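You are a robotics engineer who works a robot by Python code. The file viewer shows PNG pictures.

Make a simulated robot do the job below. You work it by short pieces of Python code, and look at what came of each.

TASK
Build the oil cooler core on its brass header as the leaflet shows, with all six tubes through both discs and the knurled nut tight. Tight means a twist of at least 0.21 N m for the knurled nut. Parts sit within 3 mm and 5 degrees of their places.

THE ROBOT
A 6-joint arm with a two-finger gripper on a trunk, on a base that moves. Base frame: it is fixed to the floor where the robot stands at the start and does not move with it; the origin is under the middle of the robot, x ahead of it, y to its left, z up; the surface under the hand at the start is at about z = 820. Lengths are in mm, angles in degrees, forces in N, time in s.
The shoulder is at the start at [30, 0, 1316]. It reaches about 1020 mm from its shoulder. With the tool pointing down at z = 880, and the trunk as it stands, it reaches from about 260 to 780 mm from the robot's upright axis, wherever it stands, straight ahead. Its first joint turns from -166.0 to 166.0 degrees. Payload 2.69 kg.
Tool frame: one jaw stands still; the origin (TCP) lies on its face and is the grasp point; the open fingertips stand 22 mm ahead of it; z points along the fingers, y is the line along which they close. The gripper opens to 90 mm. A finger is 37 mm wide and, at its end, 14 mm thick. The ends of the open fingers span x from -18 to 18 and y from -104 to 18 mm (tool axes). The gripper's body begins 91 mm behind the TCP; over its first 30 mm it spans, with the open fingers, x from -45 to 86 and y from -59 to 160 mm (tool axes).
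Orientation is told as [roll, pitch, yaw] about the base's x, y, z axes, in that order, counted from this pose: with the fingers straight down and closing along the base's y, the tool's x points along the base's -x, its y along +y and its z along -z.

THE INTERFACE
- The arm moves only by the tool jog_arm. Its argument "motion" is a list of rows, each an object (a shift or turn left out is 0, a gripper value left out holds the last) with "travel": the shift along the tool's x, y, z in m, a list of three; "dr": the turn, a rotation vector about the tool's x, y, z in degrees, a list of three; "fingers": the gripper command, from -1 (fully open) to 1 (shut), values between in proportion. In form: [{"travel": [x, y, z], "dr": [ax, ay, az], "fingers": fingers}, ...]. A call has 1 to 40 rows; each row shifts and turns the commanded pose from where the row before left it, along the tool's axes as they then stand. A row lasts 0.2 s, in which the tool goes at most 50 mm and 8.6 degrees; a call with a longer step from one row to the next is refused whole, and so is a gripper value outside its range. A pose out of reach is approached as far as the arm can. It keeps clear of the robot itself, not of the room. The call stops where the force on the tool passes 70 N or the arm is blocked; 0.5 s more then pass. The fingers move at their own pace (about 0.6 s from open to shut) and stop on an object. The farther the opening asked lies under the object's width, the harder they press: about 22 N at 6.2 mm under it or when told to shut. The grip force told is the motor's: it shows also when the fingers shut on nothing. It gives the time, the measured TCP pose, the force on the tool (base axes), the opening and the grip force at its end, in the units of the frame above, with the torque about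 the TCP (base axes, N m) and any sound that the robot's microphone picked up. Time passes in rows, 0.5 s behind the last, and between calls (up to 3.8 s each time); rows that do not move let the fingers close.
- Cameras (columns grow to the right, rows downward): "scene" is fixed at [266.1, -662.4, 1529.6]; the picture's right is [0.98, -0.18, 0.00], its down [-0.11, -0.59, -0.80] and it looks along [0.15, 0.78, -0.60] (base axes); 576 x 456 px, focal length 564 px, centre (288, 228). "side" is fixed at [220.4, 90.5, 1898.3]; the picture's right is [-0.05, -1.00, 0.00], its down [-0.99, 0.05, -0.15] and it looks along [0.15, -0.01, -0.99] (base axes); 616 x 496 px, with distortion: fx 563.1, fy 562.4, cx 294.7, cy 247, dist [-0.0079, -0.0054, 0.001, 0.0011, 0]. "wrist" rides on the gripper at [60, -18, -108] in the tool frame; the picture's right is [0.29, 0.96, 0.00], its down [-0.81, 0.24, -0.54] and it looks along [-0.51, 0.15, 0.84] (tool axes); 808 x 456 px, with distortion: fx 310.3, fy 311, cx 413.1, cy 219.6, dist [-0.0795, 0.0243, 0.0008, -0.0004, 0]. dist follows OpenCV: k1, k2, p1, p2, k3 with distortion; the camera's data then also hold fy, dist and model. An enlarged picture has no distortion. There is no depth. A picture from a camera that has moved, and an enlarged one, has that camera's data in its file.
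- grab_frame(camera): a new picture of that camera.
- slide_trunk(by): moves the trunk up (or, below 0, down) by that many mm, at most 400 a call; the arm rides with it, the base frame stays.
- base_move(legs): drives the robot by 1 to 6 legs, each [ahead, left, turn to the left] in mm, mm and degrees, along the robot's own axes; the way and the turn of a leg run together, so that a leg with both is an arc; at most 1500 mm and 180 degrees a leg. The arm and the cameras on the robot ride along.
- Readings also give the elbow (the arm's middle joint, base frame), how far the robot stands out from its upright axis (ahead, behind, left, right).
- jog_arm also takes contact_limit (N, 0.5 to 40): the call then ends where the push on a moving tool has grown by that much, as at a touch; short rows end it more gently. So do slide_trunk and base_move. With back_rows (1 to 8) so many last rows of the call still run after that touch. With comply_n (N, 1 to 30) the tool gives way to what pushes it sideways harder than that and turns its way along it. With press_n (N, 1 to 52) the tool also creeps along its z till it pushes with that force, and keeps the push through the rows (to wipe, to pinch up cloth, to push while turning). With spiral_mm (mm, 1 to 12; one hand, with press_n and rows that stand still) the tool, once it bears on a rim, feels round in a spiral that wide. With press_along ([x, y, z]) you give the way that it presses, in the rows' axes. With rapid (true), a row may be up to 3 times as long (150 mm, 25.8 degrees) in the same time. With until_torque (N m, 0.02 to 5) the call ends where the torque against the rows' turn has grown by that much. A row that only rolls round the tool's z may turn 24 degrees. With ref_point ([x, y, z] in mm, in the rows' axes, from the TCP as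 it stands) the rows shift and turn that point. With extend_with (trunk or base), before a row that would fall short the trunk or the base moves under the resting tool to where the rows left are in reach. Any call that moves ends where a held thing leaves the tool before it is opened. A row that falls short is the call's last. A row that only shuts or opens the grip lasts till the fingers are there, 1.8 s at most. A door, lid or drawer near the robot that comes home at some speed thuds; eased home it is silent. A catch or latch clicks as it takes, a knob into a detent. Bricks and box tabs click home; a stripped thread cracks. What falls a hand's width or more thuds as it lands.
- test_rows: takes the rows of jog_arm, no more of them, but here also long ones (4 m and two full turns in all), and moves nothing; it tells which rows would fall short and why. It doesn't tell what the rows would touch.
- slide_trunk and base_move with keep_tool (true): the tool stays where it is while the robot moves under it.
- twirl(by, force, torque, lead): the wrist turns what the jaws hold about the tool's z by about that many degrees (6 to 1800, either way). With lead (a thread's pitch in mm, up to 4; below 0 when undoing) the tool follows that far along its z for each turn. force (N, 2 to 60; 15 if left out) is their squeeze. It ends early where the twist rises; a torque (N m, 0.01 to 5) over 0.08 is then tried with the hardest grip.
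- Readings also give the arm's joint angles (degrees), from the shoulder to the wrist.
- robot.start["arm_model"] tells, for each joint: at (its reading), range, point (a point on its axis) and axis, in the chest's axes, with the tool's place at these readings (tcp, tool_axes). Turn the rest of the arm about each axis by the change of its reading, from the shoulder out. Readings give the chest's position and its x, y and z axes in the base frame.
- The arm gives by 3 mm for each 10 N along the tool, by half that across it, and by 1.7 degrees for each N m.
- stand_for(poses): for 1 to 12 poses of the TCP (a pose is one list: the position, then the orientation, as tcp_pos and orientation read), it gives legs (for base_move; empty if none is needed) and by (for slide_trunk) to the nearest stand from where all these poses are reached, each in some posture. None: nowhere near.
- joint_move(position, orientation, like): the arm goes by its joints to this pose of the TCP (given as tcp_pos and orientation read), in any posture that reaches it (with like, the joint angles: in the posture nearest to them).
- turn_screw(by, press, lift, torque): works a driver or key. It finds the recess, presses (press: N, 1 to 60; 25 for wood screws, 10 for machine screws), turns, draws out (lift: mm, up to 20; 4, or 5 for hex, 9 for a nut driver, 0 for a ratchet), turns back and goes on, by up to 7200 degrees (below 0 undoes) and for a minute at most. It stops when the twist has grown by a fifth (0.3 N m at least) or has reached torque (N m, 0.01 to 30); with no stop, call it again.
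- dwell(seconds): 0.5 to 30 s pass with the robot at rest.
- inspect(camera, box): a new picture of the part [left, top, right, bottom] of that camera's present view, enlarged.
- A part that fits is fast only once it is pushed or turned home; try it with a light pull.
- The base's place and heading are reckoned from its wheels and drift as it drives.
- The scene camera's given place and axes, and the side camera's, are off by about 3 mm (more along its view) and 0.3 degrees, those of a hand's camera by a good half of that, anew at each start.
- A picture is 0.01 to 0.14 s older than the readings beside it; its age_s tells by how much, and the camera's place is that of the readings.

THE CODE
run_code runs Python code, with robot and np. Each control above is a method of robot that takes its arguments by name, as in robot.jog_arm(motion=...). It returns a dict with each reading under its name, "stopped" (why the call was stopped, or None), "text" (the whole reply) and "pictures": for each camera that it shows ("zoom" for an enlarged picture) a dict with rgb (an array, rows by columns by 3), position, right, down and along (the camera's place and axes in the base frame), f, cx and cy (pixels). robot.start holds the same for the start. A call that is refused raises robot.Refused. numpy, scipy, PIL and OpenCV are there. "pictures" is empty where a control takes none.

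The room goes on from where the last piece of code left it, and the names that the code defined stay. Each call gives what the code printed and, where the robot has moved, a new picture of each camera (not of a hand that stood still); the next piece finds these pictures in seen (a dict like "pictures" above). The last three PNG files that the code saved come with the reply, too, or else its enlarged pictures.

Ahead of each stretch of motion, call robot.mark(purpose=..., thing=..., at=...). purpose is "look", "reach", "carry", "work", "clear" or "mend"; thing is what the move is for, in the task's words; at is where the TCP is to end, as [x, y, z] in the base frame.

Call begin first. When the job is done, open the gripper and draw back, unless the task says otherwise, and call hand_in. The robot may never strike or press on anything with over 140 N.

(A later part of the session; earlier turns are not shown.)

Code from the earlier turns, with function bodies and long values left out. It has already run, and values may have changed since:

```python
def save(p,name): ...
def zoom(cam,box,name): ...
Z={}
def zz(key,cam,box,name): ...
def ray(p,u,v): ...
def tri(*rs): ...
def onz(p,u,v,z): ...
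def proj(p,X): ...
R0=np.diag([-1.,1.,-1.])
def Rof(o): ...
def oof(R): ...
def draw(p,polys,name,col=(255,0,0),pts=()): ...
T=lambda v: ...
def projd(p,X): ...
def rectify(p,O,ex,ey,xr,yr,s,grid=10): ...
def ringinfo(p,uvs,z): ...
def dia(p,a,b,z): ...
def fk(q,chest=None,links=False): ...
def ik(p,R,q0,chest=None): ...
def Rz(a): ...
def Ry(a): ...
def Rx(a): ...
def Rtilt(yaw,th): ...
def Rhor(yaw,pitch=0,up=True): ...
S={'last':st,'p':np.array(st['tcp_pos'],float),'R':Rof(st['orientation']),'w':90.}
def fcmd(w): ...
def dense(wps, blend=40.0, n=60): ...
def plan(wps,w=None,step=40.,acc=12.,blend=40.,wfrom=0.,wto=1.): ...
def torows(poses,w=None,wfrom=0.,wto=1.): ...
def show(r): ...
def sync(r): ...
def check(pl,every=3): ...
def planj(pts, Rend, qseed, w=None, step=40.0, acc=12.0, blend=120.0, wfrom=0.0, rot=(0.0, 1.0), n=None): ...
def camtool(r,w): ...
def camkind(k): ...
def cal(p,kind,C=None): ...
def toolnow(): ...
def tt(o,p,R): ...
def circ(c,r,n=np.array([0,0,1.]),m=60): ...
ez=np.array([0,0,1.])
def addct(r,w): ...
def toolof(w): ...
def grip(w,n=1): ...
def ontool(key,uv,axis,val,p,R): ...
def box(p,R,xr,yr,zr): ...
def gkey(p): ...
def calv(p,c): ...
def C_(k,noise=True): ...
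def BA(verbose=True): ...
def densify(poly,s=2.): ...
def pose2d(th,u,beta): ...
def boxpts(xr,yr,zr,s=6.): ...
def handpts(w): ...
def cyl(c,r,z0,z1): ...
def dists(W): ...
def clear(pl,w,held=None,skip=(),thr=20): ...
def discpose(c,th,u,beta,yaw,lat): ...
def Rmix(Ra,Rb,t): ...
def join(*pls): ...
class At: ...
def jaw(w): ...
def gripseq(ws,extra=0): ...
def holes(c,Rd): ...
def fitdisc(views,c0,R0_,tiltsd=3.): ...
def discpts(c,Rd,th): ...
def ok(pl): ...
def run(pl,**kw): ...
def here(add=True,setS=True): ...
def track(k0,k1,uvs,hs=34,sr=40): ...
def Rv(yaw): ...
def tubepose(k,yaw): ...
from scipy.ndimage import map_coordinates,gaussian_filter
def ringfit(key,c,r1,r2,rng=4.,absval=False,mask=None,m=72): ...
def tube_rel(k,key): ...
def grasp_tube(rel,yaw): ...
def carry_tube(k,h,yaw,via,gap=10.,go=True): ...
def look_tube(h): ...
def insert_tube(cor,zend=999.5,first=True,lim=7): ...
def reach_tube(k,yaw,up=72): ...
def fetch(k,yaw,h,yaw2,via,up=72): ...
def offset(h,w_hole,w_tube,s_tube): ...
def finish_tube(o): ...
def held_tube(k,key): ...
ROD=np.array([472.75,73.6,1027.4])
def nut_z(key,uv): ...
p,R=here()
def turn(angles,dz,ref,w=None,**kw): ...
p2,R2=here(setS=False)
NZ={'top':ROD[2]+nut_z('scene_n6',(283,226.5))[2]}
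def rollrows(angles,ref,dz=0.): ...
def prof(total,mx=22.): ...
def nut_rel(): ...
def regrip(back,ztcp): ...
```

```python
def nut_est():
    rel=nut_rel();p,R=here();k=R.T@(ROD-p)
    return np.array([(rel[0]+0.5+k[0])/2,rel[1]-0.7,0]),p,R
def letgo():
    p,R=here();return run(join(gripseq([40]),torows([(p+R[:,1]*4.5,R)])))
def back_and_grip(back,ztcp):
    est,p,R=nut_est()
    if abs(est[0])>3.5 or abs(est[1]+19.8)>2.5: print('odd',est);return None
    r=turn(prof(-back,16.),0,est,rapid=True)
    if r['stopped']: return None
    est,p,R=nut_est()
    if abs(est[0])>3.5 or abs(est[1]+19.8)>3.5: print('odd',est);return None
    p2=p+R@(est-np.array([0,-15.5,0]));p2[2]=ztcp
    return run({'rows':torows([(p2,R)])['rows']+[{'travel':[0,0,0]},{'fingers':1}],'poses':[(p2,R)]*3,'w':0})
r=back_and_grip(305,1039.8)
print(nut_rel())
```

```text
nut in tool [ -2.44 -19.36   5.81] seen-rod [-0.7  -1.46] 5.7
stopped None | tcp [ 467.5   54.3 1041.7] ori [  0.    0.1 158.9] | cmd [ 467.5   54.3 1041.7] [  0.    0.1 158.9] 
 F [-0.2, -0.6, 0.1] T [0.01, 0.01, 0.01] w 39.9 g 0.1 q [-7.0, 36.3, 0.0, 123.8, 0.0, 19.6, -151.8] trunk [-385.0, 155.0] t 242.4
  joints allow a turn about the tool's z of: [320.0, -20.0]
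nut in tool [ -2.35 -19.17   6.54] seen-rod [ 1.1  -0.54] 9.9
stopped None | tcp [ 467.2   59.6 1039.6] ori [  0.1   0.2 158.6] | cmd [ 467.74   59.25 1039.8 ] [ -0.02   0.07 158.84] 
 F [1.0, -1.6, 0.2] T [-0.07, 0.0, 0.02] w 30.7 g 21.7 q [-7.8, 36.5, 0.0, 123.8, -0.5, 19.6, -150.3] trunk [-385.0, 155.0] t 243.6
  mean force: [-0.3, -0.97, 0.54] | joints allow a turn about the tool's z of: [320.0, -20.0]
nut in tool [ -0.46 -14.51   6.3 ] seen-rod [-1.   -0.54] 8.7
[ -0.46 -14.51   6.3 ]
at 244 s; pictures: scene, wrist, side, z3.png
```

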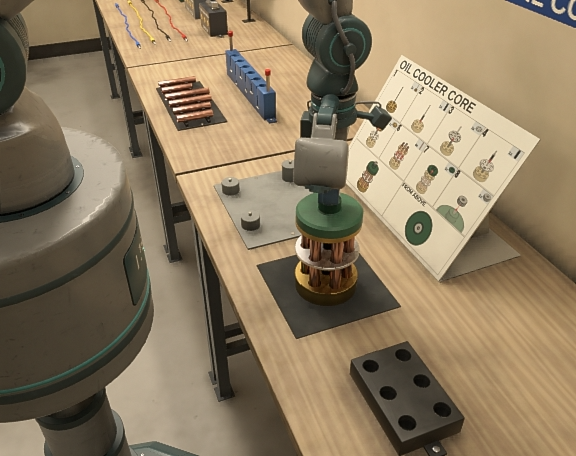

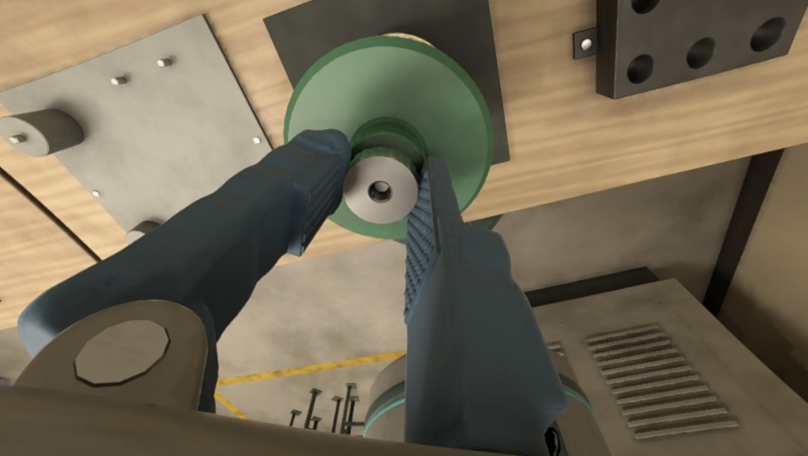

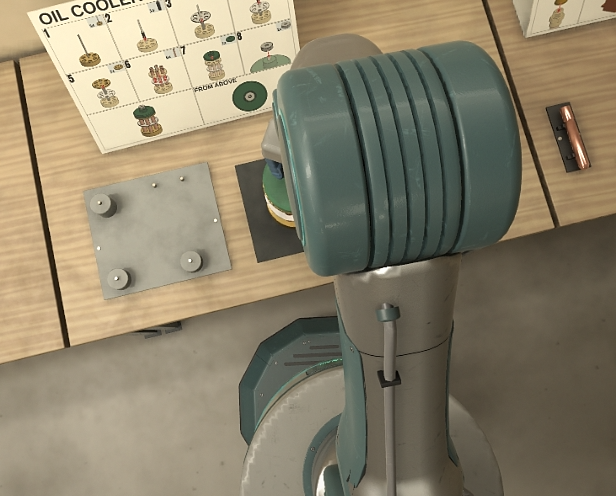

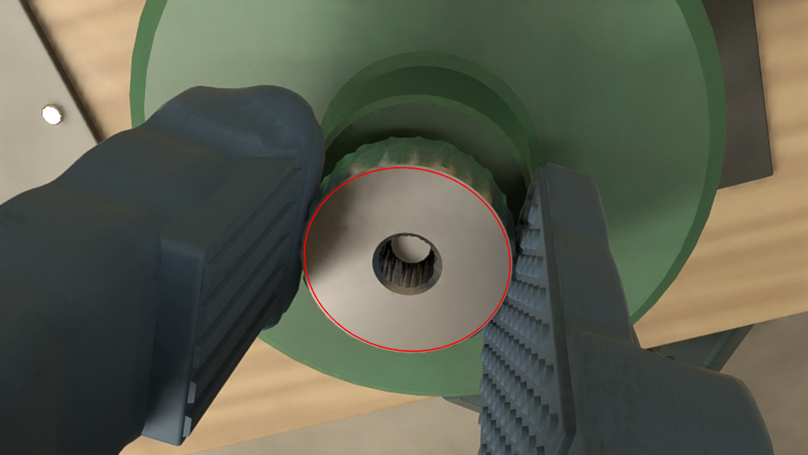

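```python
def stroke(total=305,dz=1.1,mx=8.55,ut=0.2):
    est,p,R=nut_est();ref=np.array([est[0],-15.35,0])
    r=turn(prof(total,mx)+[0,0,0],dz,ref,until_torque=ut)
    p2,R2=here(setS=False);a=R2@ref
    print('axis drift',p2+a-(p+R@ref),'Tz about rod',round(r['torque'][2]-np.cross(a,r['ft_force'])[2]/1000,3))
    return r
def nut_height():
    zz('scene_nh','scene',[283,150,379,226],'z2.png');cam=C_('scene_nh');g=gaussian_filter(np.asarray(cam['rgb']).astype(float).mean(-1),.6)
    zs=np.arange(NZ['top']-2.5,NZ['top']+.6,.05);sc=[]
    for z in zs:
        A=proj(cam,circ(np.r_[ROD[:2]+[-.2,0],z],14.7,m=72));B=proj(cam,circ(np.r_[ROD[:2]+[-.2,0],z],16.0,m=72));k=A[:,0]<292
        v=lambda U:map_coordinates(g,[U[k,1]-.5,U[k,0]-.5],order=1);sc.append(np.sqrt(np.abs(v(A)-v(B))).mean())
    NZ['top']=zs[int(np.argmax(sc))];draw(cam,[circ(np.r_[ROD[:2],NZ['top']],15.3)],'z2.png');print('nut top above rod tip',round(NZ['top']-ROD[2],2))
r=stroke();nut_height()
```

```text
nut in tool [ -0.46 -14.51   6.3 ] seen-rod [-1.   -0.54] 8.2
stopped None | tcp [ 480.4   60.5 1039.3] ori [   0.1    0.  -146.4] | cmd [ 480.4   60.5 1039.3] [   0.1    0.  -146.4] 
 F [0.8, -2.2, 1.0] T [-0.06, -0.07, -0.03] w 30.7 g 22.1 q [-7.7, 37.5, 0.0, 121.3, -0.6, 21.0, 154.7] trunk [-385.0, 155.0] t 252.9
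  mean force: [0.91, -1.3, 0.18] | joints allow a turn about the tool's z of: [20.0, -320.0]
axis drift [-0.12 -0.55 -1.05] Tz about rod -0.038
nut top above rod tip 6.12
at 253 s; pictures: scene, wrist, side, z3.png, z2.png
```

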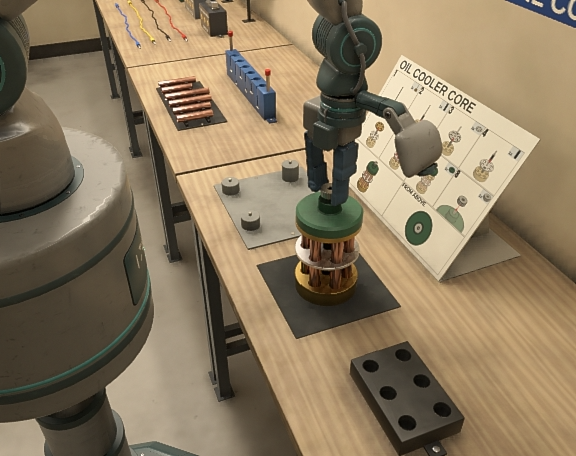

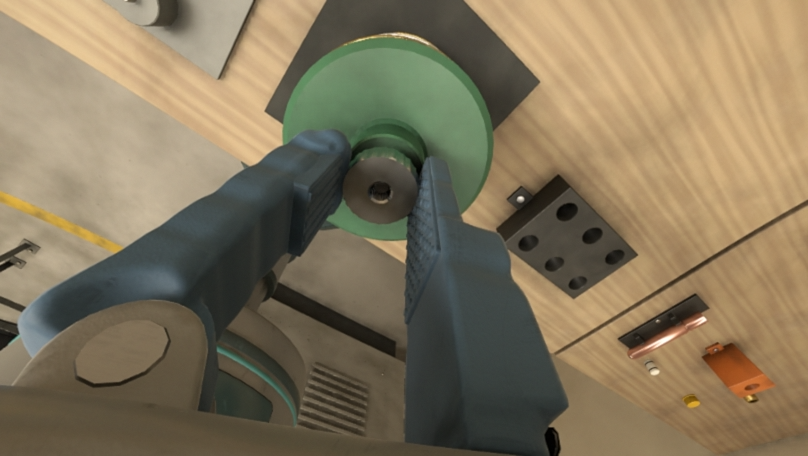

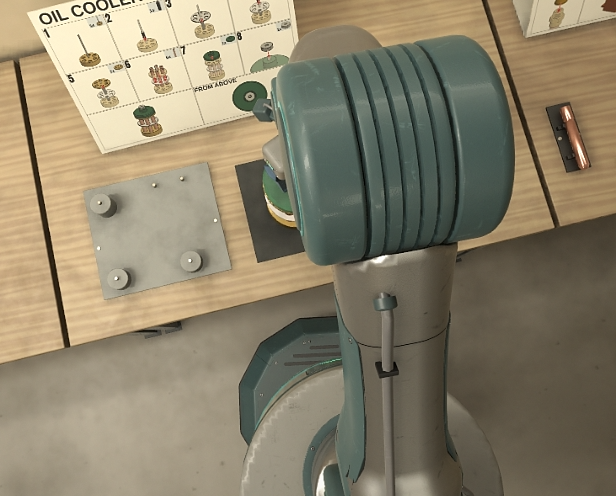

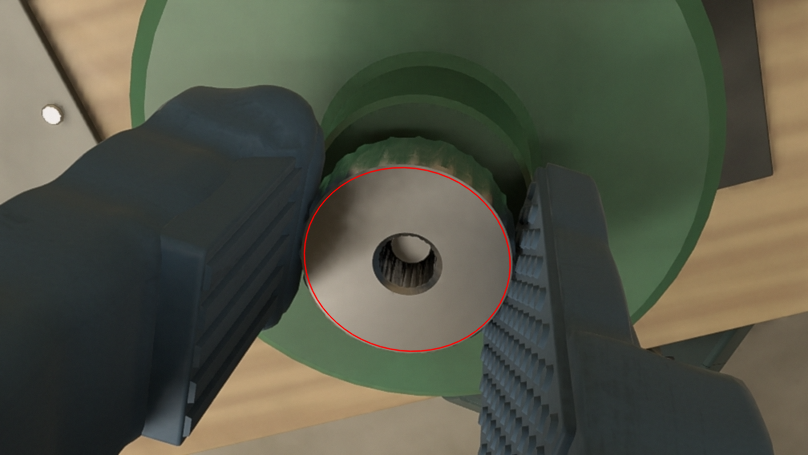

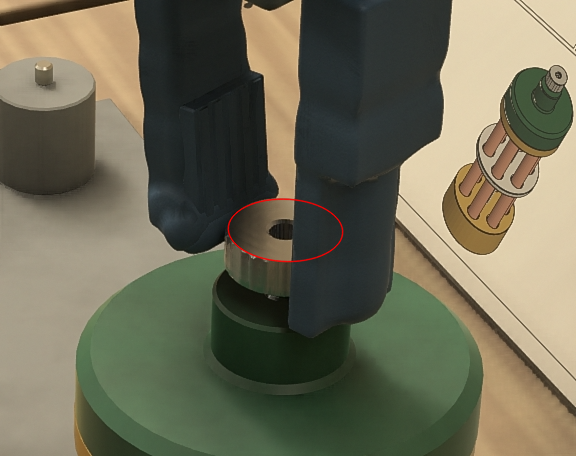

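```python
def cycle(ztcp=1039.7,total=305,**kw):
    r=letgo()
    if r['stopped']: return False
    back=S['last']['joint angles'][6]+152
    r=back_and_grip(back,ztcp)
    if r is None or r['stopped'] or not 28.5<r['gripper_width']<32.5: return False
    r=stroke(total,1.06*total/305,**kw);nut_height()
    return not r['stopped']
for i in range(3):
    if not cycle(): print('halt');break
```

```text
stopped None | tcp [ 483.4   56.  1040.5] ori [  -0.1    0.2 -146.4] | cmd [ 483.51   56.63 1039.19] [   0.12   -0.07 -146.37] 
 F [0.9, -0.1, -0.1] T [-0.02, 0.0, 0.04] w 40.4 g 0.1 q [-7.0, 37.5, 0.0, 121.0, 0.9, 21.2, 152.6] trunk [-385.0, 155.0] t 254.2
  joints allow a turn about the tool's z of: [20.0, -320.0]
nut in tool [ -0.31 -18.67   7.  ] seen-rod [-0.86 -1.68] 5.6
stopped None | tcp [ 465.    56.1 1039.6] ori [  0.1   0.  158.5] | cmd [ 465.    56.1 1039.6] [  0.1   0.  158.5] 
 F [0.6, 0.6, 0.5] T [-0.03, 0.01, -0.01] w 40.0 g 0.0 q [-7.3, 36.4, 0.0, 124.1, -0.3, 19.2, -150.9] trunk [-385.0, 155.0] t 259.1
  joints allow a turn about the tool's z of: [320.0, -20.0]
nut in tool [  0.43 -18.65   5.48] seen-rod [-1.44 -0.4 ] 9.9
stopped None | tcp [ 466.2   58.3 1038.9] ori [  0.2   0.  158.5] | cmd [ 466.91   59.24 1039.7 ] [  0.09   0.01 158.47] 
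 F [0.2, -1.1, 0.5] T [-0.08, 0.03, 0.01] w 30.2 g 22.0 q [-7.9, 36.6, 0.0, 123.7, -0.6, 19.6, -150.1] trunk [-385.0, 155.0] t 260.4
  mean force: [-0.13, -1.21, 0.14] | joints allow a turn about the tool's z of: [320.0, -20.0]
nut in tool [  0.3  -14.63   5.58] seen-rod [-0.1  -0.18] 8.4
stopped None | tcp [ 480.6   60.1 1037.7] ori [  -0.1    0.2 -146.7] | cmd [ 480.6   60.1 1037.7] [  -0.1    0.2 -146.7] 
 F [-3.1, -0.5, -1.0] T [0.0, -0.05, 0.04] w 30.2 g 21.9 q [-7.5, 37.6, 0.0, 121.3, 0.3, 20.8, 153.9] trunk [-385.0, 155.0] t 268.9
  mean force: [-3.44, 0.03, -0.51] | joints allow a turn about the tool's z of: [20.0, -320.0]
axis drift [ 0.08  0.16 -0.95] Tz about rod -0.005
nut top above rod tip 5.12
stopped None | tcp [ 485.2   55.6 1040.1] ori [  -0.1    0.2 -146.7] | cmd [ 483.31   56.49 1037.99] [  -0.13    0.21 -146.68] 
 F [0.6, -0.8, -0.2] T [0.02, -0.02, -0.04] w 40.7 g 0.1 q [-7.0, 37.6, 0.0, 120.8, 0.4, 21.4, 153.4] trunk [-385.0, 155.0] t 270.2
  joints allow a turn about the tool's z of: [20.0, -320.0]
nut in tool [ -0.96 -20.01   7.64] seen-rod [ 0.42 -1.38] 5.5
stopped None | tcp [ 465.7   52.4 1040. ] ori [  0.1  -0.1 158.9] | cmd [ 465.7   52.4 1040. ] [  0.1  -0.1 158.9] 
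 F [0.5, -0.3, 0.6] T [0.0, -0.01, 0.02] w 40.7 g 0.0 q [-7.0, 36.5, 0.0, 124.0, -0.3, 19.4, -151.8] trunk [-385.0, 155.0] t 274.7
  joints allow a turn about the tool's z of: [320.0, -20.0]
nut in tool [ -0.6  -20.98   6.36] seen-rod [-0.48 -1.22] 9.7
stopped None | tcp [ 467.3   58.  1040.3] ori [  0.   -0.2 158.8] | cmd [ 467.3    58.43 1039.7 ] [  0.13  -0.08 158.93] 
 F [-0.2, -0.3, -0.5] T [-0.07, 0.02, 0.05] w 30.8 g 21.8 q [-7.6, 36.5, 0.0, 123.8, 0.4, 19.6, -151.6] trunk [-385.0, 155.0] t 275.7
  mean force: [-0.25, -0.81, 0.39] | joints allow a turn about the tool's z of: [320.0, -20.0]
nut in tool [  0.51 -14.66   7.6 ] seen-rod [-0.4 -1.6] 8.8
stopped None | tcp [ 480.7   60.4 1038.4] ori [   0.     0.1 -146. ] | cmd [ 480.7   60.4 1038.4] [   0.     0.1 -146. ] 
 F [-1.8, -2.1, 0.2] T [-0.02, -0.03, 0.02] w 30.0 g 22.1 q [-7.6, 37.5, 0.0, 121.3, 0.0, 21.0, 153.6] trunk [-385.0, 155.0] t 283.8
  mean force: [-1.29, -1.99, 0.03] | joints allow a turn about the tool's z of: [20.0, -320.0]
axis drift [-0.33  0.22 -1.54] Tz about rod -0.021
nut top above rod tip 4.02
stopped None | tcp [ 483.2   56.7 1041.1] ori [   0.     0.1 -146. ] | cmd [ 483.29   55.92 1038.67] [   0.02    0.06 -145.97] 
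 F [0.4, 1.2, -0.6] T [0.03, -0.07, 0.02] w 40.1 g 0.0 q [-7.2, 37.5, 0.0, 120.9, 0.0, 21.5, 153.1] trunk [-385.0, 155.0] t 284.8
  joints allow a turn about the tool's z of: [20.0, -320.0]
nut in tool [ -0.48 -18.56   9.51] seen-rod [-0.4 -2.2] 5.5
stopped None | tcp [ 466.5   56.7 1039.4] ori [  0.    0.  159.5] | cmd [ 466.5   56.7 1039.4] [  0.    0.  159.5] 
 F [0.2, -0.4, 0.4] T [0.0, 0.01, 0.02] w 40.1 g 0.0 q [-7.4, 36.5, 0.0, 123.9, 0.1, 19.4, -152.2] trunk [-385.0, 155.0] t 289.5
  joints allow a turn about the tool's z of: [320.0, -20.0]
nut in tool [ -0.34 -17.6    8.39] seen-rod [-0.7  -0.84] 9.2
stopped None | tcp [ 467.4   59.  1038.7] ori [  0.3   0.  159.2] | cmd [ 467.37   59.01 1039.7 ] [ -0.01   0.01 159.44] 
 F [-0.1, -0.8, -0.4] T [-0.06, -0.01, 0.02] w 31.0 g 22.3 q [-7.7, 36.7, 0.0, 123.6, -0.4, 19.7, -151.1] trunk [-385.0, 155.0] t 290.6
  mean force: [0.23, -0.29, 0.03] | joints allow a turn about the tool's z of: [320.0, -20.0]
nut in tool [  0.67 -14.95   6.3 ] seen-rod [ 0.42 -0.78] 8.3
stopped None | tcp [ 482.8   62.6 1038.8] ori [   0.2    0.3 -146.1] | cmd [ 482.8   62.6 1038.8] [   0.2    0.3 -146.1] 
 F [0.5, 6.6, -0.8] T [0.0, -0.08, 0.03] w 30.5 g 21.9 q [-7.5, 37.5, 0.0, 121.4, 0.1, 20.5, 153.5] trunk [-385.0, 155.0] t 298.7
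  mean force: [0.6, 6.22, -1.28] | joints allow a turn about the tool's z of: [20.0, -320.0]
axis drift [1.13 2.5  0.97] Tz about rod 0.09
nut top above rod tip 2.97
at 299 s; pictures: scene, wrist, side, z3.png, z2.png
```

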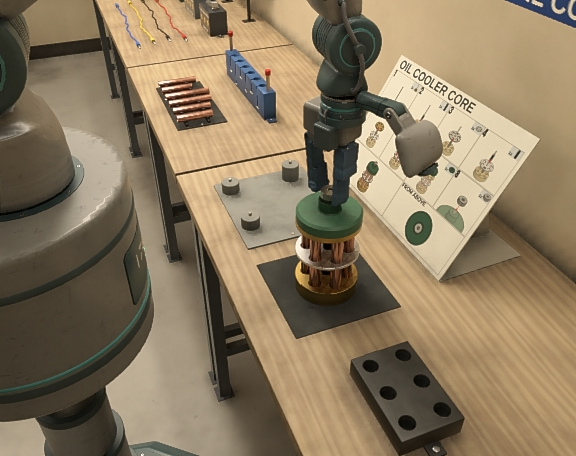

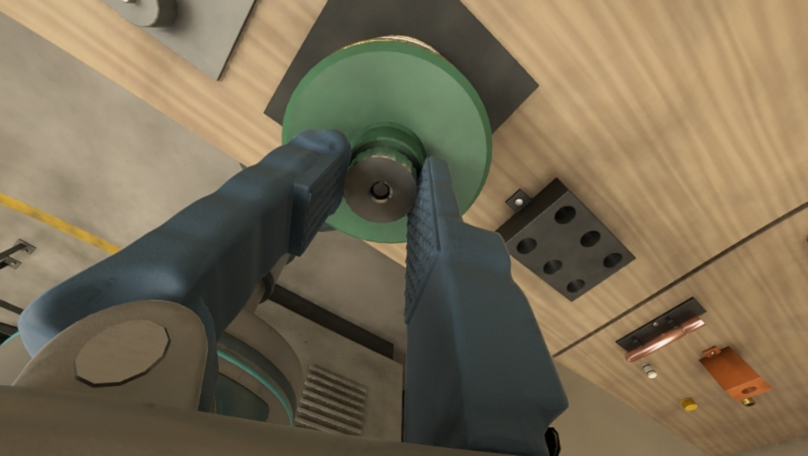

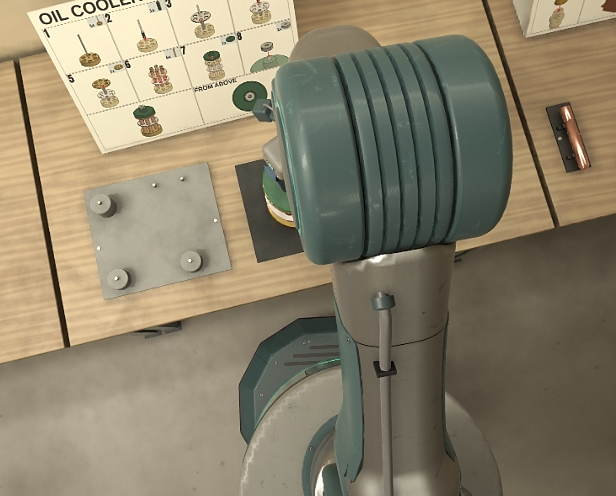

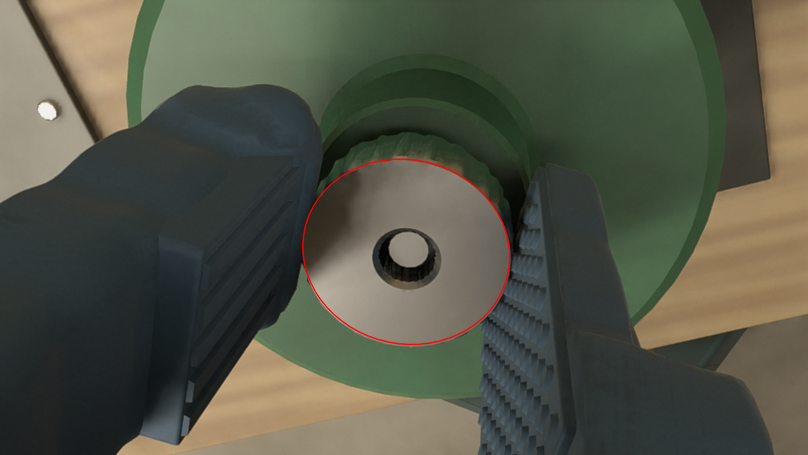

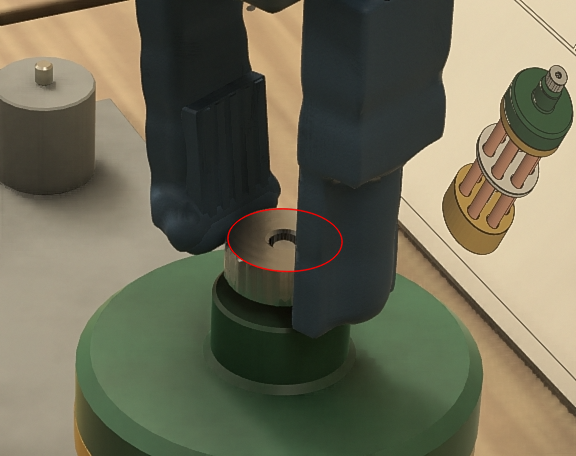

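```python
for i in range(2):
    if not cycle(): print('halt');break
```

```text
stopped None | tcp [ 482.    55.7 1040.9] ori [   0.1    0.2 -145.6] | cmd [ 485.04   58.94 1039.15] [   0.15    0.26 -146.04] 
 F [-0.1, 0.1, -0.4] T [-0.02, 0.0, 0.01] w 40.0 g 0.0 q [-7.0, 37.4, 0.0, 121.0, -0.1, 21.2, 152.7] trunk [-385.0, 155.0] t 300.6
  joints allow a turn about the tool's z of: [20.0, -320.0]
nut in tool [  0.35 -20.44   9.91] seen-rod [-0.32 -1.3 ] 5.8
stopped None | tcp [ 463.7   53.9 1040. ] ori [ -0.1   0.1 158.9] | cmd [ 463.7   53.9 1040. ] [ -0.1   0.1 158.9] 
 F [-0.2, -1.3, 0.2] T [-0.02, 0.02, 0.01] w 40.0 g 0.1 q [-7.1, 36.3, 0.0, 124.3, 0.2, 19.1, -152.1] trunk [-385.0, 155.0] t 305.4
  joints allow a turn about the tool's z of: [320.0, -20.0]
nut in tool [  0.84 -19.77   9.3 ] seen-rod [-0.32 -0.92] 9.3
stopped None | tcp [ 468.1   59.3 1040.6] ori [  0.1   0.2 158.9] | cmd [ 467.03   58.46 1039.7 ] [ -0.08   0.13 158.88] 
 F [0.1, 2.2, 0.5] T [-0.06, 0.04, 0.0] w 30.4 g 21.9 q [-7.7, 36.4, 0.0, 123.8, -0.3, 19.6, -150.8] trunk [-385.0, 155.0] t 306.7
  mean force: [-0.1, 0.4, 0.19] | joints allow a turn about the tool's z of: [320.0, -20.0]
nut in tool [ -0.39 -14.69  10.12] seen-rod [-0.78 -1.6 ] 8.6
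stopped stopped in row 3: the held thing left the tool; the commanded pose is now the measured one | tcp [ 462.2   61.8 1039.9] ori [ -0.1   0.  140.6] | cmd [ 462.2   61.8 1039.9] [ -0.1   0.  140.6] 
 F [-0.2, 0.0, -0.3] T [-0.04, -0.02, 0.02] w 0.0 g 15.8 q [-8.0, 36.2, 0.0, 124.4, 0.1, 19.2, -132.6] trunk [-385.0, 155.0] t 308.0
  joints allow a turn about the tool's z of: [300.0, -40.0] | stopped in row 3: the held thing left the tool; the commanded pose is now the measured one
axis drift [-1.36 -0.24 -0.73] Tz about rod 0.018
nut top above rod tip 0.47
halt
at 308 s; pictures: scene, wrist, side, z3.png, z2.png
```

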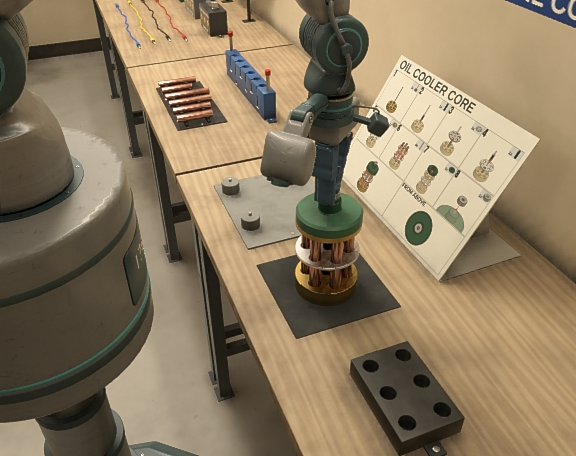

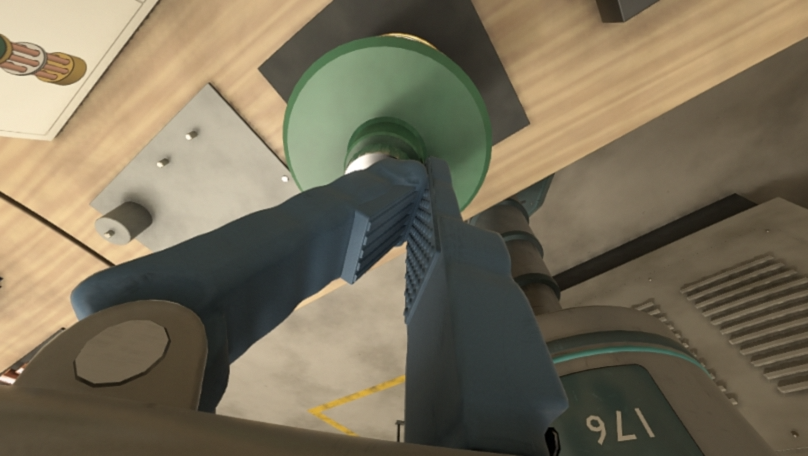

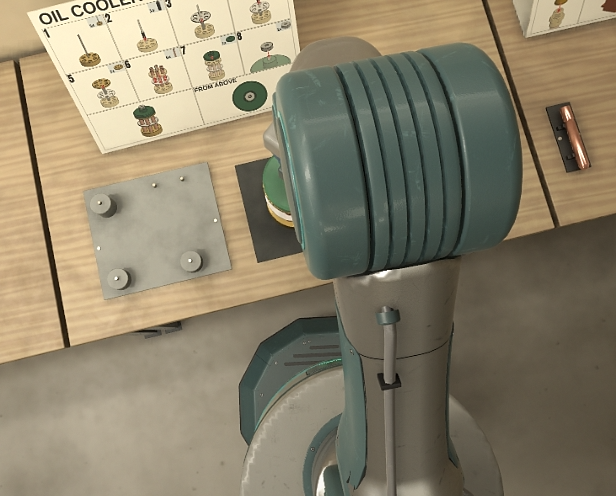

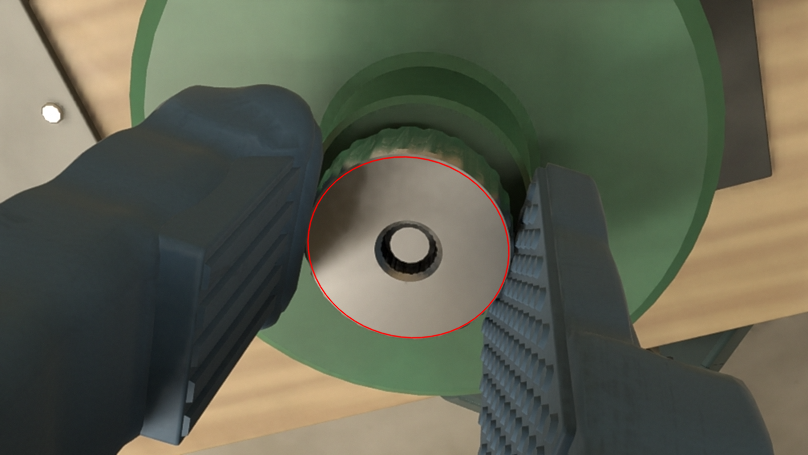

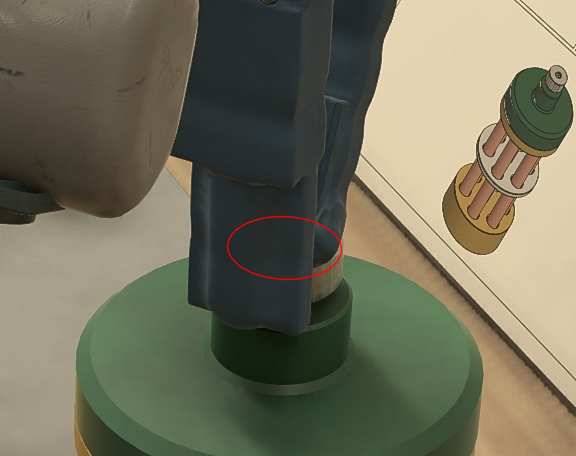

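```python
NZ['top']=ROD[2]+2.9
GAM=12.
def Rg(psi): return Rz(psi)@Rx(GAM)@R0
def nutpose(psi,zb,gap=0.,c=None):
    c=np.r_[(ROD if c is None else c)[:2],NZ['top']];g=np.radians(GAM)
    zc=8.5+(38.5*np.sin(g)-(NZ['top']-zb))/np.cos(g)
    return c+Rz(psi)@np.array([0,15.3+gap,0])-Rg(psi)@np.array([0,0,zc]),Rg(psi)
q=np.array(S['last']['joint angles'])
for psi in list(range(140,-181,-20)):
    pp,RR=nutpose(psi,1025);q,e=ik(pp,RR,q);print(psi,pp,q.round(0),round(e,1))
q=np.array(S['last']['joint angles'])
for psi in (150,160,170,180):
    pp,RR=nutpose(psi,1025);q,e=ik(pp,RR,q);print(psi,q.round(0),round(e,1))
zz('wn7','wrist',[290,100,470,260],'z1.png')
```

```text
140 [ 464.42   63.67 1041.32] [ -12.   40.    0.  117.  -13.   34. -116.] 0.0
120 [ 461.53   67.12 1041.32] [ -11.   40.    0.  115.   -7.   36. -103.] 0.0
100 [ 459.99   71.35 1041.32] [-10.  41.   0. 115.  -0.  36. -90.] 0.0
80 [ 459.99   75.85 1041.32] [ -8.  40.   0. 115.   6.  36. -78.] 0.0
60 [ 461.53   80.08 1041.32] [ -7.  40.   0. 116.  13.  34. -65.] 0.0
40 [ 464.42   83.53 1041.32] [ -6.  39.   0. 118.  20.  31. -52.] 0.0
20 [ 468.32   85.78 1041.32] [ -5.  39.   0. 120.  26.  27. -39.] 0.0
0 [ 472.75   86.56 1041.32] [ -5.  38.   0. 123.  33.  22. -27.] 0.0
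-20 [ 477.18   85.78 1041.32] [ -5.  37.   0. 125.  40.  17. -13.] 0.0
-40 [ 481.08   83.53 1041.32] [ -6.  36.   0. 126.  45.  12.   3.] 0.0
-60 [ 483.97   80.08 1041.32] [ -8.  36.   0. 128.  40.   7.  28.] 0.0
-80 [ 485.51   75.85 1041.32] [ -9.  36.   0. 128.   2.   4.  88.] 0.0
-100 [ 485.51   71.35 1041.32] [-11.  36.   0. 128. -40.   7. 150.] 0.0
-120 [ 483.97   67.12 1041.32] [-12.  36.   0. 126. -41.  12. 172.] 2.8
-140 [ 481.08   63.67 1041.32] [-11.  37.   0. 123. -23.  18. 172.] 23.0
-160 [ 477.18   61.42 1041.32] [ -8.  37.   0. 122.  -7.  20. 172.] 51.8
-180 [ 472.75   60.64 1041.32] [ -5.  37.   0. 125.   9.  16. 172.] 81.7
150 [ -13.   40.    0.  117.  -17.   32. -122.] 0.0
160 [ -13.   39.    0.  118.  -20.   31. -129.] 0.0
170 [ -14.   39.    0.  119.  -23.   29. -135.] 0.0
180 [ -14.   39.    0.  120.  -27.   27. -141.] 0.0
at 308 s; pictures: z1.png
```

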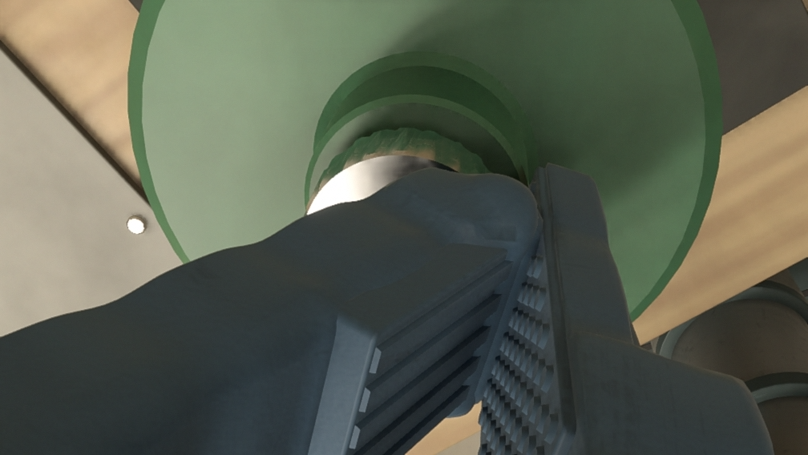

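```python
p,R=here()
pp,RR=nutpose(205,1025.3,4.5)
robot.mark(purpose='mend',thing='knurled nut',at=pp.tolist())
up=p+R[:,1]*3+ez*10
r=run(join(torows([(p+R[:,1]*2.5+ez*4,R),(up,R)]),{'rows':[{'fingers':fcmd(41)}],'poses':[(up,R)],'w':41}))
p,R=here()
pm,Rm=nutpose(185,1025.3,4.5)
r=run(plan([(pm+ez*12,Rm,30),(pp+ez*8,RR,6),(pp,RR)],step=40,acc=10))
rel=nut_rel();p,R=here(setS=False);print(p-pp,'want',RR.T@(np.r_[ROD[:2],NZ['top']]-pp))
zz('scene_nh','scene',[283,150,379,226],'z2.png')
```

```text
stopped None | tcp [ 461.4   57.3 1050.5] ori [ -0.1  -0.1 140.7] | cmd [ 459.99   58.54 1049.78] [ -0.05   0.02 140.53] 
 F [-0.1, 0.1, 0.9] T [-0.03, 0.01, -0.01] w 40.8 g 0.1 q [-7.6, 34.7, 0.0, 124.9, 0.1, 20.3, -133.0] trunk [-385.0, 155.0] t 309.0
  joints allow a turn about the tool's z of: [300.0, -40.0]
stopped None | tcp [ 480.4   58.8 1043.1] ori [  12.     0.  -155.1] | cmd [ 480.1    57.84 1041.62] [  12.    0. -155.] 
 F [-0.6, -0.4, 0.0] T [-0.01, 0.0, -0.01] w 40.8 g 0.0 q [-13.7, 36.9, 0.0, 123.6, -35.5, 20.5, -157.6] trunk [-385.0, 155.0] t 311.9
  joints allow a turn about the tool's z of: [330.0, -10.0]
nut in tool [ -1.52 -16.63   8.31] seen-rod [-1.38 -2.42] 6.5
[-0.54  0.87  0.82] want [ -0.   -19.37   7.46]
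at 312 s; pictures: scene, wrist, side, z3.png, z2.png
```

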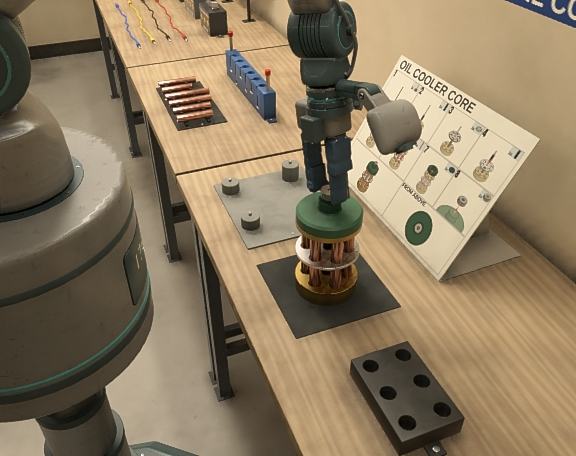

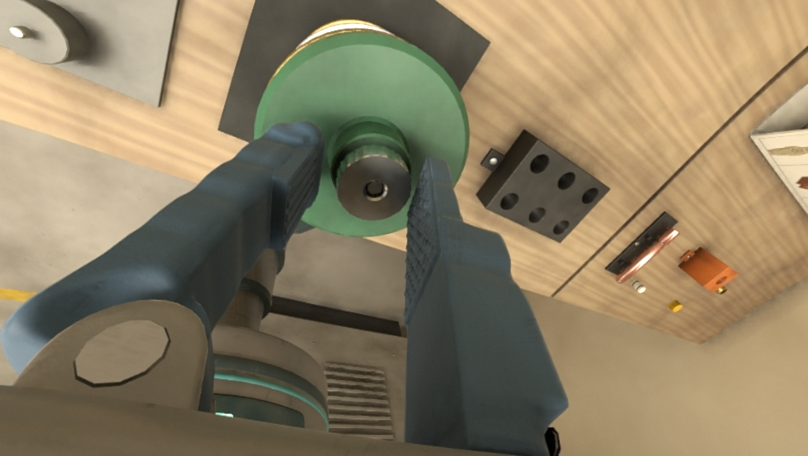

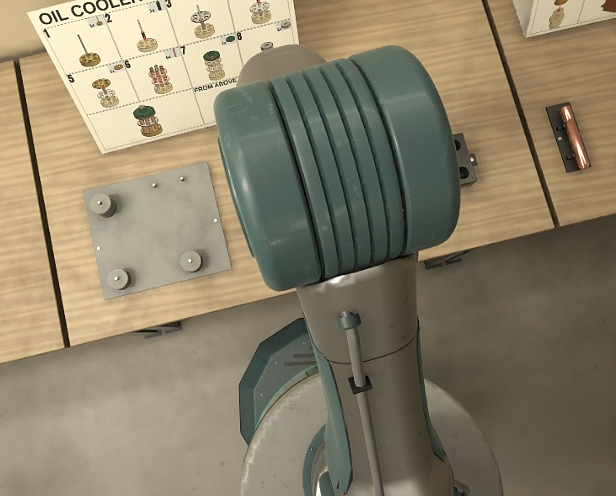

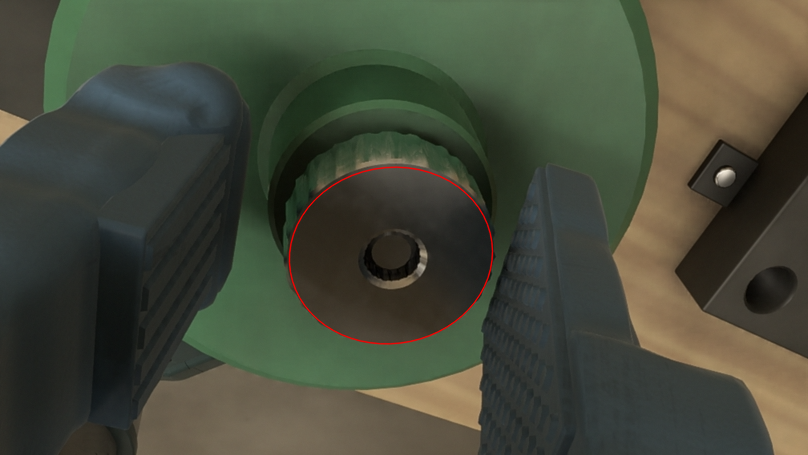

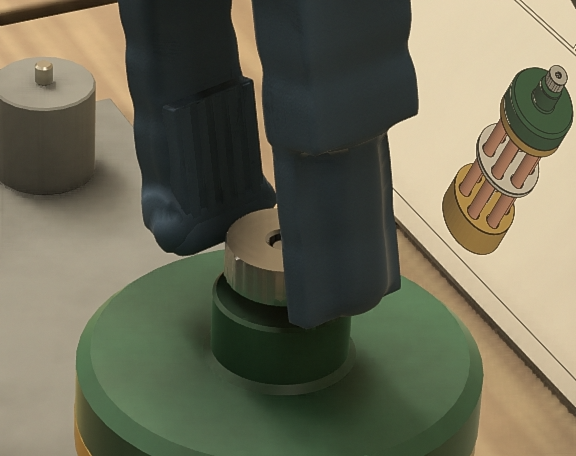

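```python
def psi_of(R): return np.degrees(np.arctan2(-R[1,0],-R[0,0]))
def nut_world():
    rel=nut_rel();p,R=here();k=R.T@(np.r_[ROD[:2],NZ['top']]-p)
    return p+R@np.array([(rel[0]+0.7+k[0])/2,rel[1]-0.7,k[2]]),p,R
def close_in(zb):
    c,p,R=nut_world();p2,R2=nutpose(psi_of(R),zb,0.1,c)
    if np.linalg.norm(p2-p)>9: print('odd',p2-p);return None
    return run({'rows':torows([(p2,R)])['rows']+[{'travel':[0,0,0]},{'fingers':1}],'poses':[(p2,R)]*3,'w':0})
r=close_in(1025.3)
rel=nut_rel();p,R=here(setS=False);print(p,'want',RR.T@(np.r_[ROD[:2],NZ['top']]-nutpose(205,1025.3)[0]))
zz('scene_nh','scene',[283,150,379,226],'z2.png')
```

```text
nut in tool [ -1.54 -16.64   8.33] seen-rod [-1.38 -2.42] 6.8
stopped None | tcp [ 478.6   62.5 1040.8] ori [  12.    -0.1 -155.1] | cmd [ 478.29   60.54 1041.62] [  12.01   -0.01 -155.16] 
 F [0.0, 3.8, -0.6] T [-0.02, 0.01, 0.07] w 30.8 g 22.2 q [-14.0, 37.1, 0.0, 123.6, -35.7, 20.5, -157.2] trunk [-385.0, 155.0] t 313.5
  mean force: [-0.17, 0.73, 0.01] | joints allow a turn about the tool's z of: [330.0, -10.0]
nut in tool [ -1.34 -14.21   7.52] seen-rod [-1.38 -2.06] 6.1
[ 478.16   61.64 1040.69] want [ -0.   -14.97   8.39]
at 314 s; pictures: scene, wrist, side, z3.png, z2.png
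```

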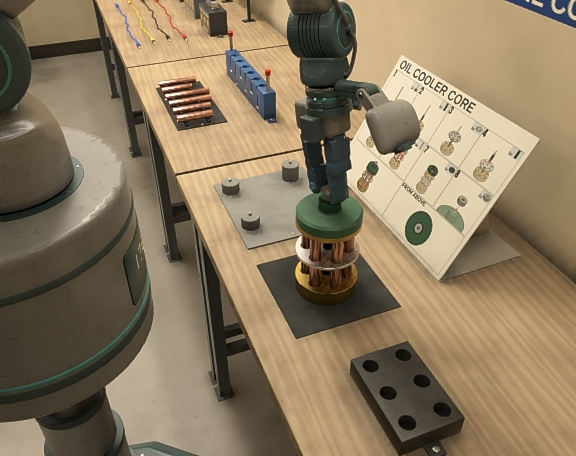

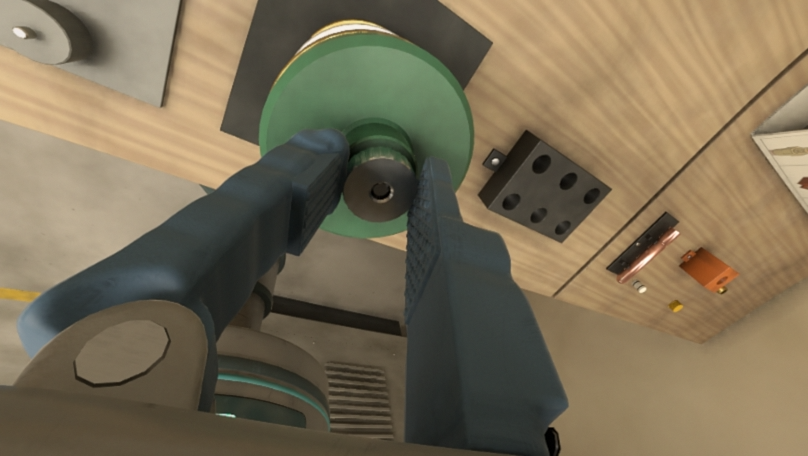

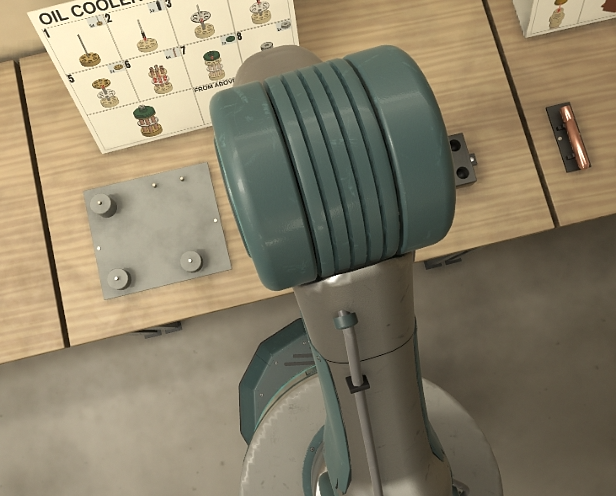

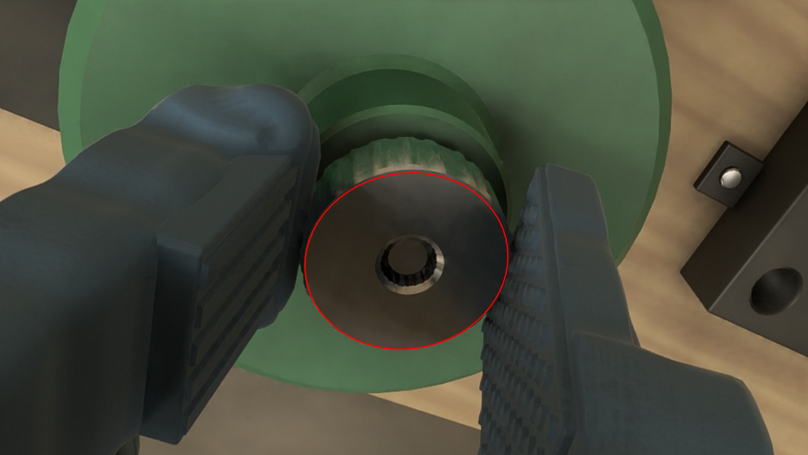

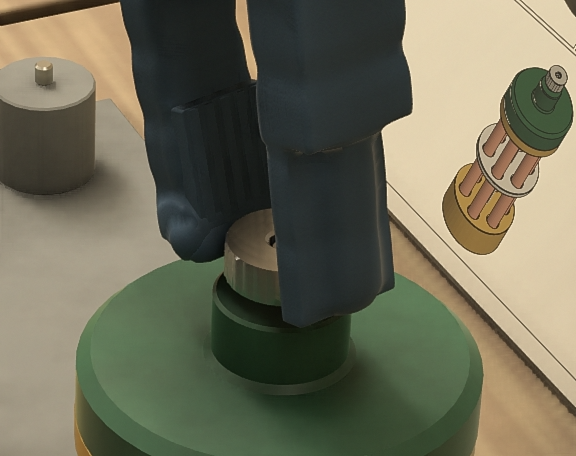

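```python
def orbit(c,p,R,angles,dz):
    cum=np.cumsum(angles);tot=max(abs(cum[-1]),1e-9)
    return [(np.r_[c[:2],0]+Rz(-a)@(p-np.r_[c[:2],0])-ez*dz*abs(a)/tot,Rz(-a)@R) for a in cum]
def twist(r):
    p2,R2=toolnow();a=np.r_[(ROD-p2)[:2],0]
    return round(r['torque'][2]-np.cross(a,r['ft_force'])[2]/1000,3)
def stroke2(total=255,mx=8.,ut=0.2):
    c,p,R=nut_world();ps0=psi_of(R)
    r=run(torows(orbit(c,p,R,prof(total,mx)+[0,0,0],1.25*total/360)),until_torque=ut)
    p2,R2=here(setS=False);done=(ps0-psi_of(R2)+5)%360-5;NZ['top']-=1.25*done/360
    print('turned',round(done,1),'twist',twist(r),'nut top est',round(NZ['top']-ROD[2],2));return r
robot.mark(purpose='work',thing='knurled nut',at=nutpose(-50,1024.5)[0].tolist())
r=stroke2()
nut_rel();zz('scene_nh','scene',[283,150,379,226],'z2.png')
draw(C_('scene_nh'),[circ(np.r_[ROD[:2],NZ['top']],15.3)],'z2.png')
```

```text
nut in tool [ -1.36 -14.2    7.53] seen-rod [-1.38 -2.06] 6.4
stopped stopped in row 4: the torque grew by the amount asked; the commanded pose is now the measured one | tcp [ 474.7   60.2 1041.3] ori [  11.8    0.3 -173.7] | cmd [ 474.7   60.2 1041.3] [  11.8    0.3 -173.7] 
 F [-1.1, 1.6, 0.7] T [0.07, -0.02, 0.0] w 30.8 g 22.0 q [-13.9, 37.8, 0.0, 121.7, -29.4, 24.6, -145.1] trunk [-385.0, 155.0] t 314.8
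  joints allow a turn about the tool's z of: [320.0, -20.0] | stopped in row 4: the torque grew by the amount asked; the commanded pose is now the measured one
turned 18.6 twist -0.012 nut top est 2.84
nut in tool [ -1.27 -13.87   8.59] seen-rod [-1.  -1.9] 5.5
at 315 s; pictures: scene, wrist, side, z3.png, z2.png
```

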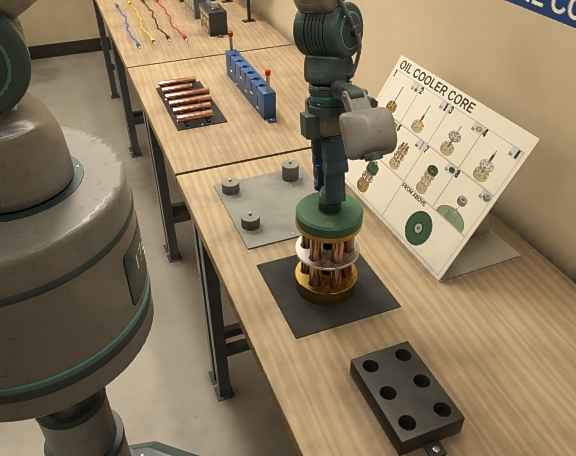

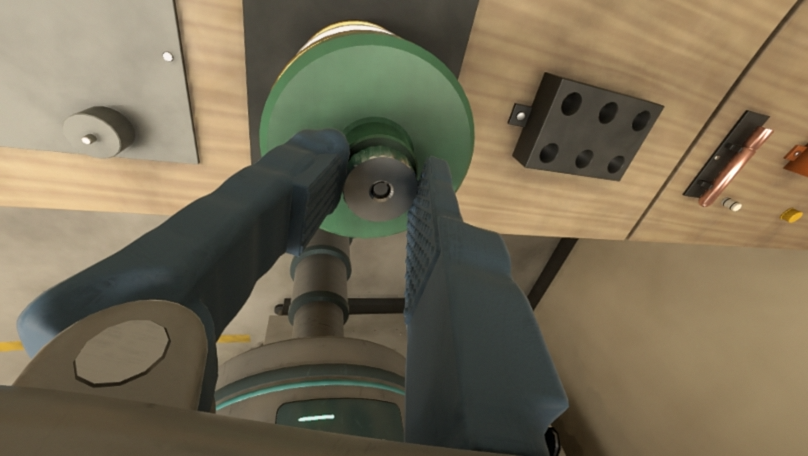

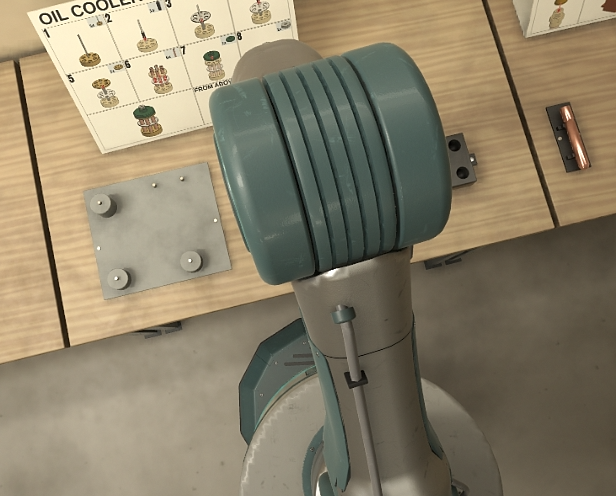

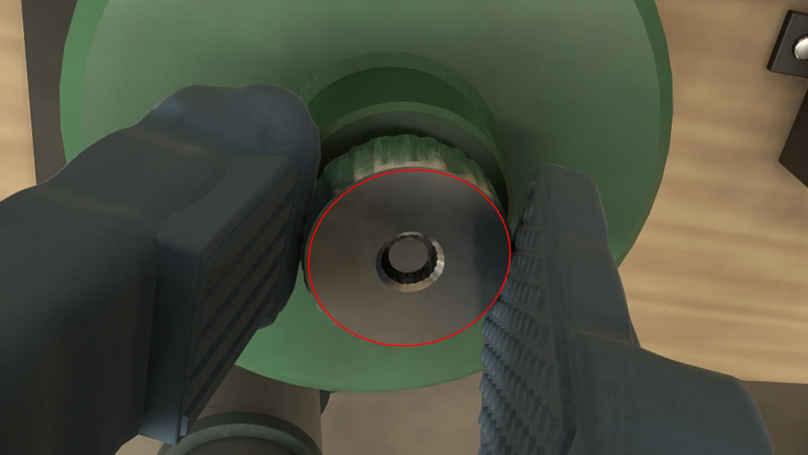

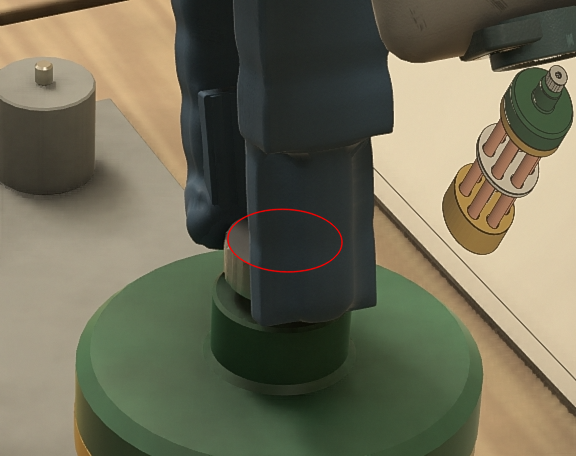

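```python
def prof2(total,mx,acc):
    n=1
    while True:
        v=np.minimum(mx,acc*np.minimum(np.arange(1,n+1),np.arange(n,0,-1)))
        if v.sum()>=abs(total): return list(v/v.sum()*total)
        n+=1
def stroke2(total=255,mx=7.5,ut=0.35,acc=2.5,still=2):
    c,p,R=nut_world();ps0=psi_of(R);dn=R.T@-ez;A=prof2(total,mx,acc)
    rows=[{'travel':(dn*1.25*a/360/1000).tolist(),'dr':(dn*a).tolist()} for a in (A+[0]*still)[:40]]
    r=robot.jog_arm(motion=rows,ref_point=(R.T@(c-ez*3-p)).tolist(),until_torque=ut);S['last']=r;sync(r);show(r)
    p2,R2=here(setS=False);done=(ps0-psi_of(R2)+5)%360-5;NZ['top']-=1.25*done/360
    print('turned',round(done,1),'twist',twist(r),'nut top est',round(NZ['top']-ROD[2],2));return r
r=stroke2(236,7.2,acc=2)
nut_rel();zz('scene_nh','scene',[283,150,379,226],'z2.png')
draw(C_('scene_nh'),[circ(np.r_[ROD[:2],NZ['top']],15.3)],'z2.png')
```

```text
nut in tool [ -1.27 -13.87   8.59] seen-rod [-1.  -1.9] 5.4
stopped stopped in row 3: the torque grew by the amount asked; the commanded pose is now the measured one | tcp [ 472.6   60.5 1040.8] ori [  11.5   -0.2 -177.6] | cmd [ 472.6   60.5 1040.8] [  11.5   -0.2 -177.6] 
 F [0.1, -0.4, 0.2] T [0.08, -0.05, -0.04] w 30.8 g 21.9 q [-13.8, 37.9, 0.0, 121.2, -27.1, 25.7, -143.7] trunk [-385.0, 155.0] t 315.9
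  joints allow a turn about the tool's z of: [310.0, -30.0] | stopped in row 3: the torque grew by the amount asked; the commanded pose is now the measured one
turned 3.8 twist -0.039 nut top est 2.82
nut in tool [ -0.76 -13.96   8.8 ] seen-rod [-1.98 -1.46] 5.7
at 316 s; pictures: scene, wrist, side, z3.png, z2.png
```

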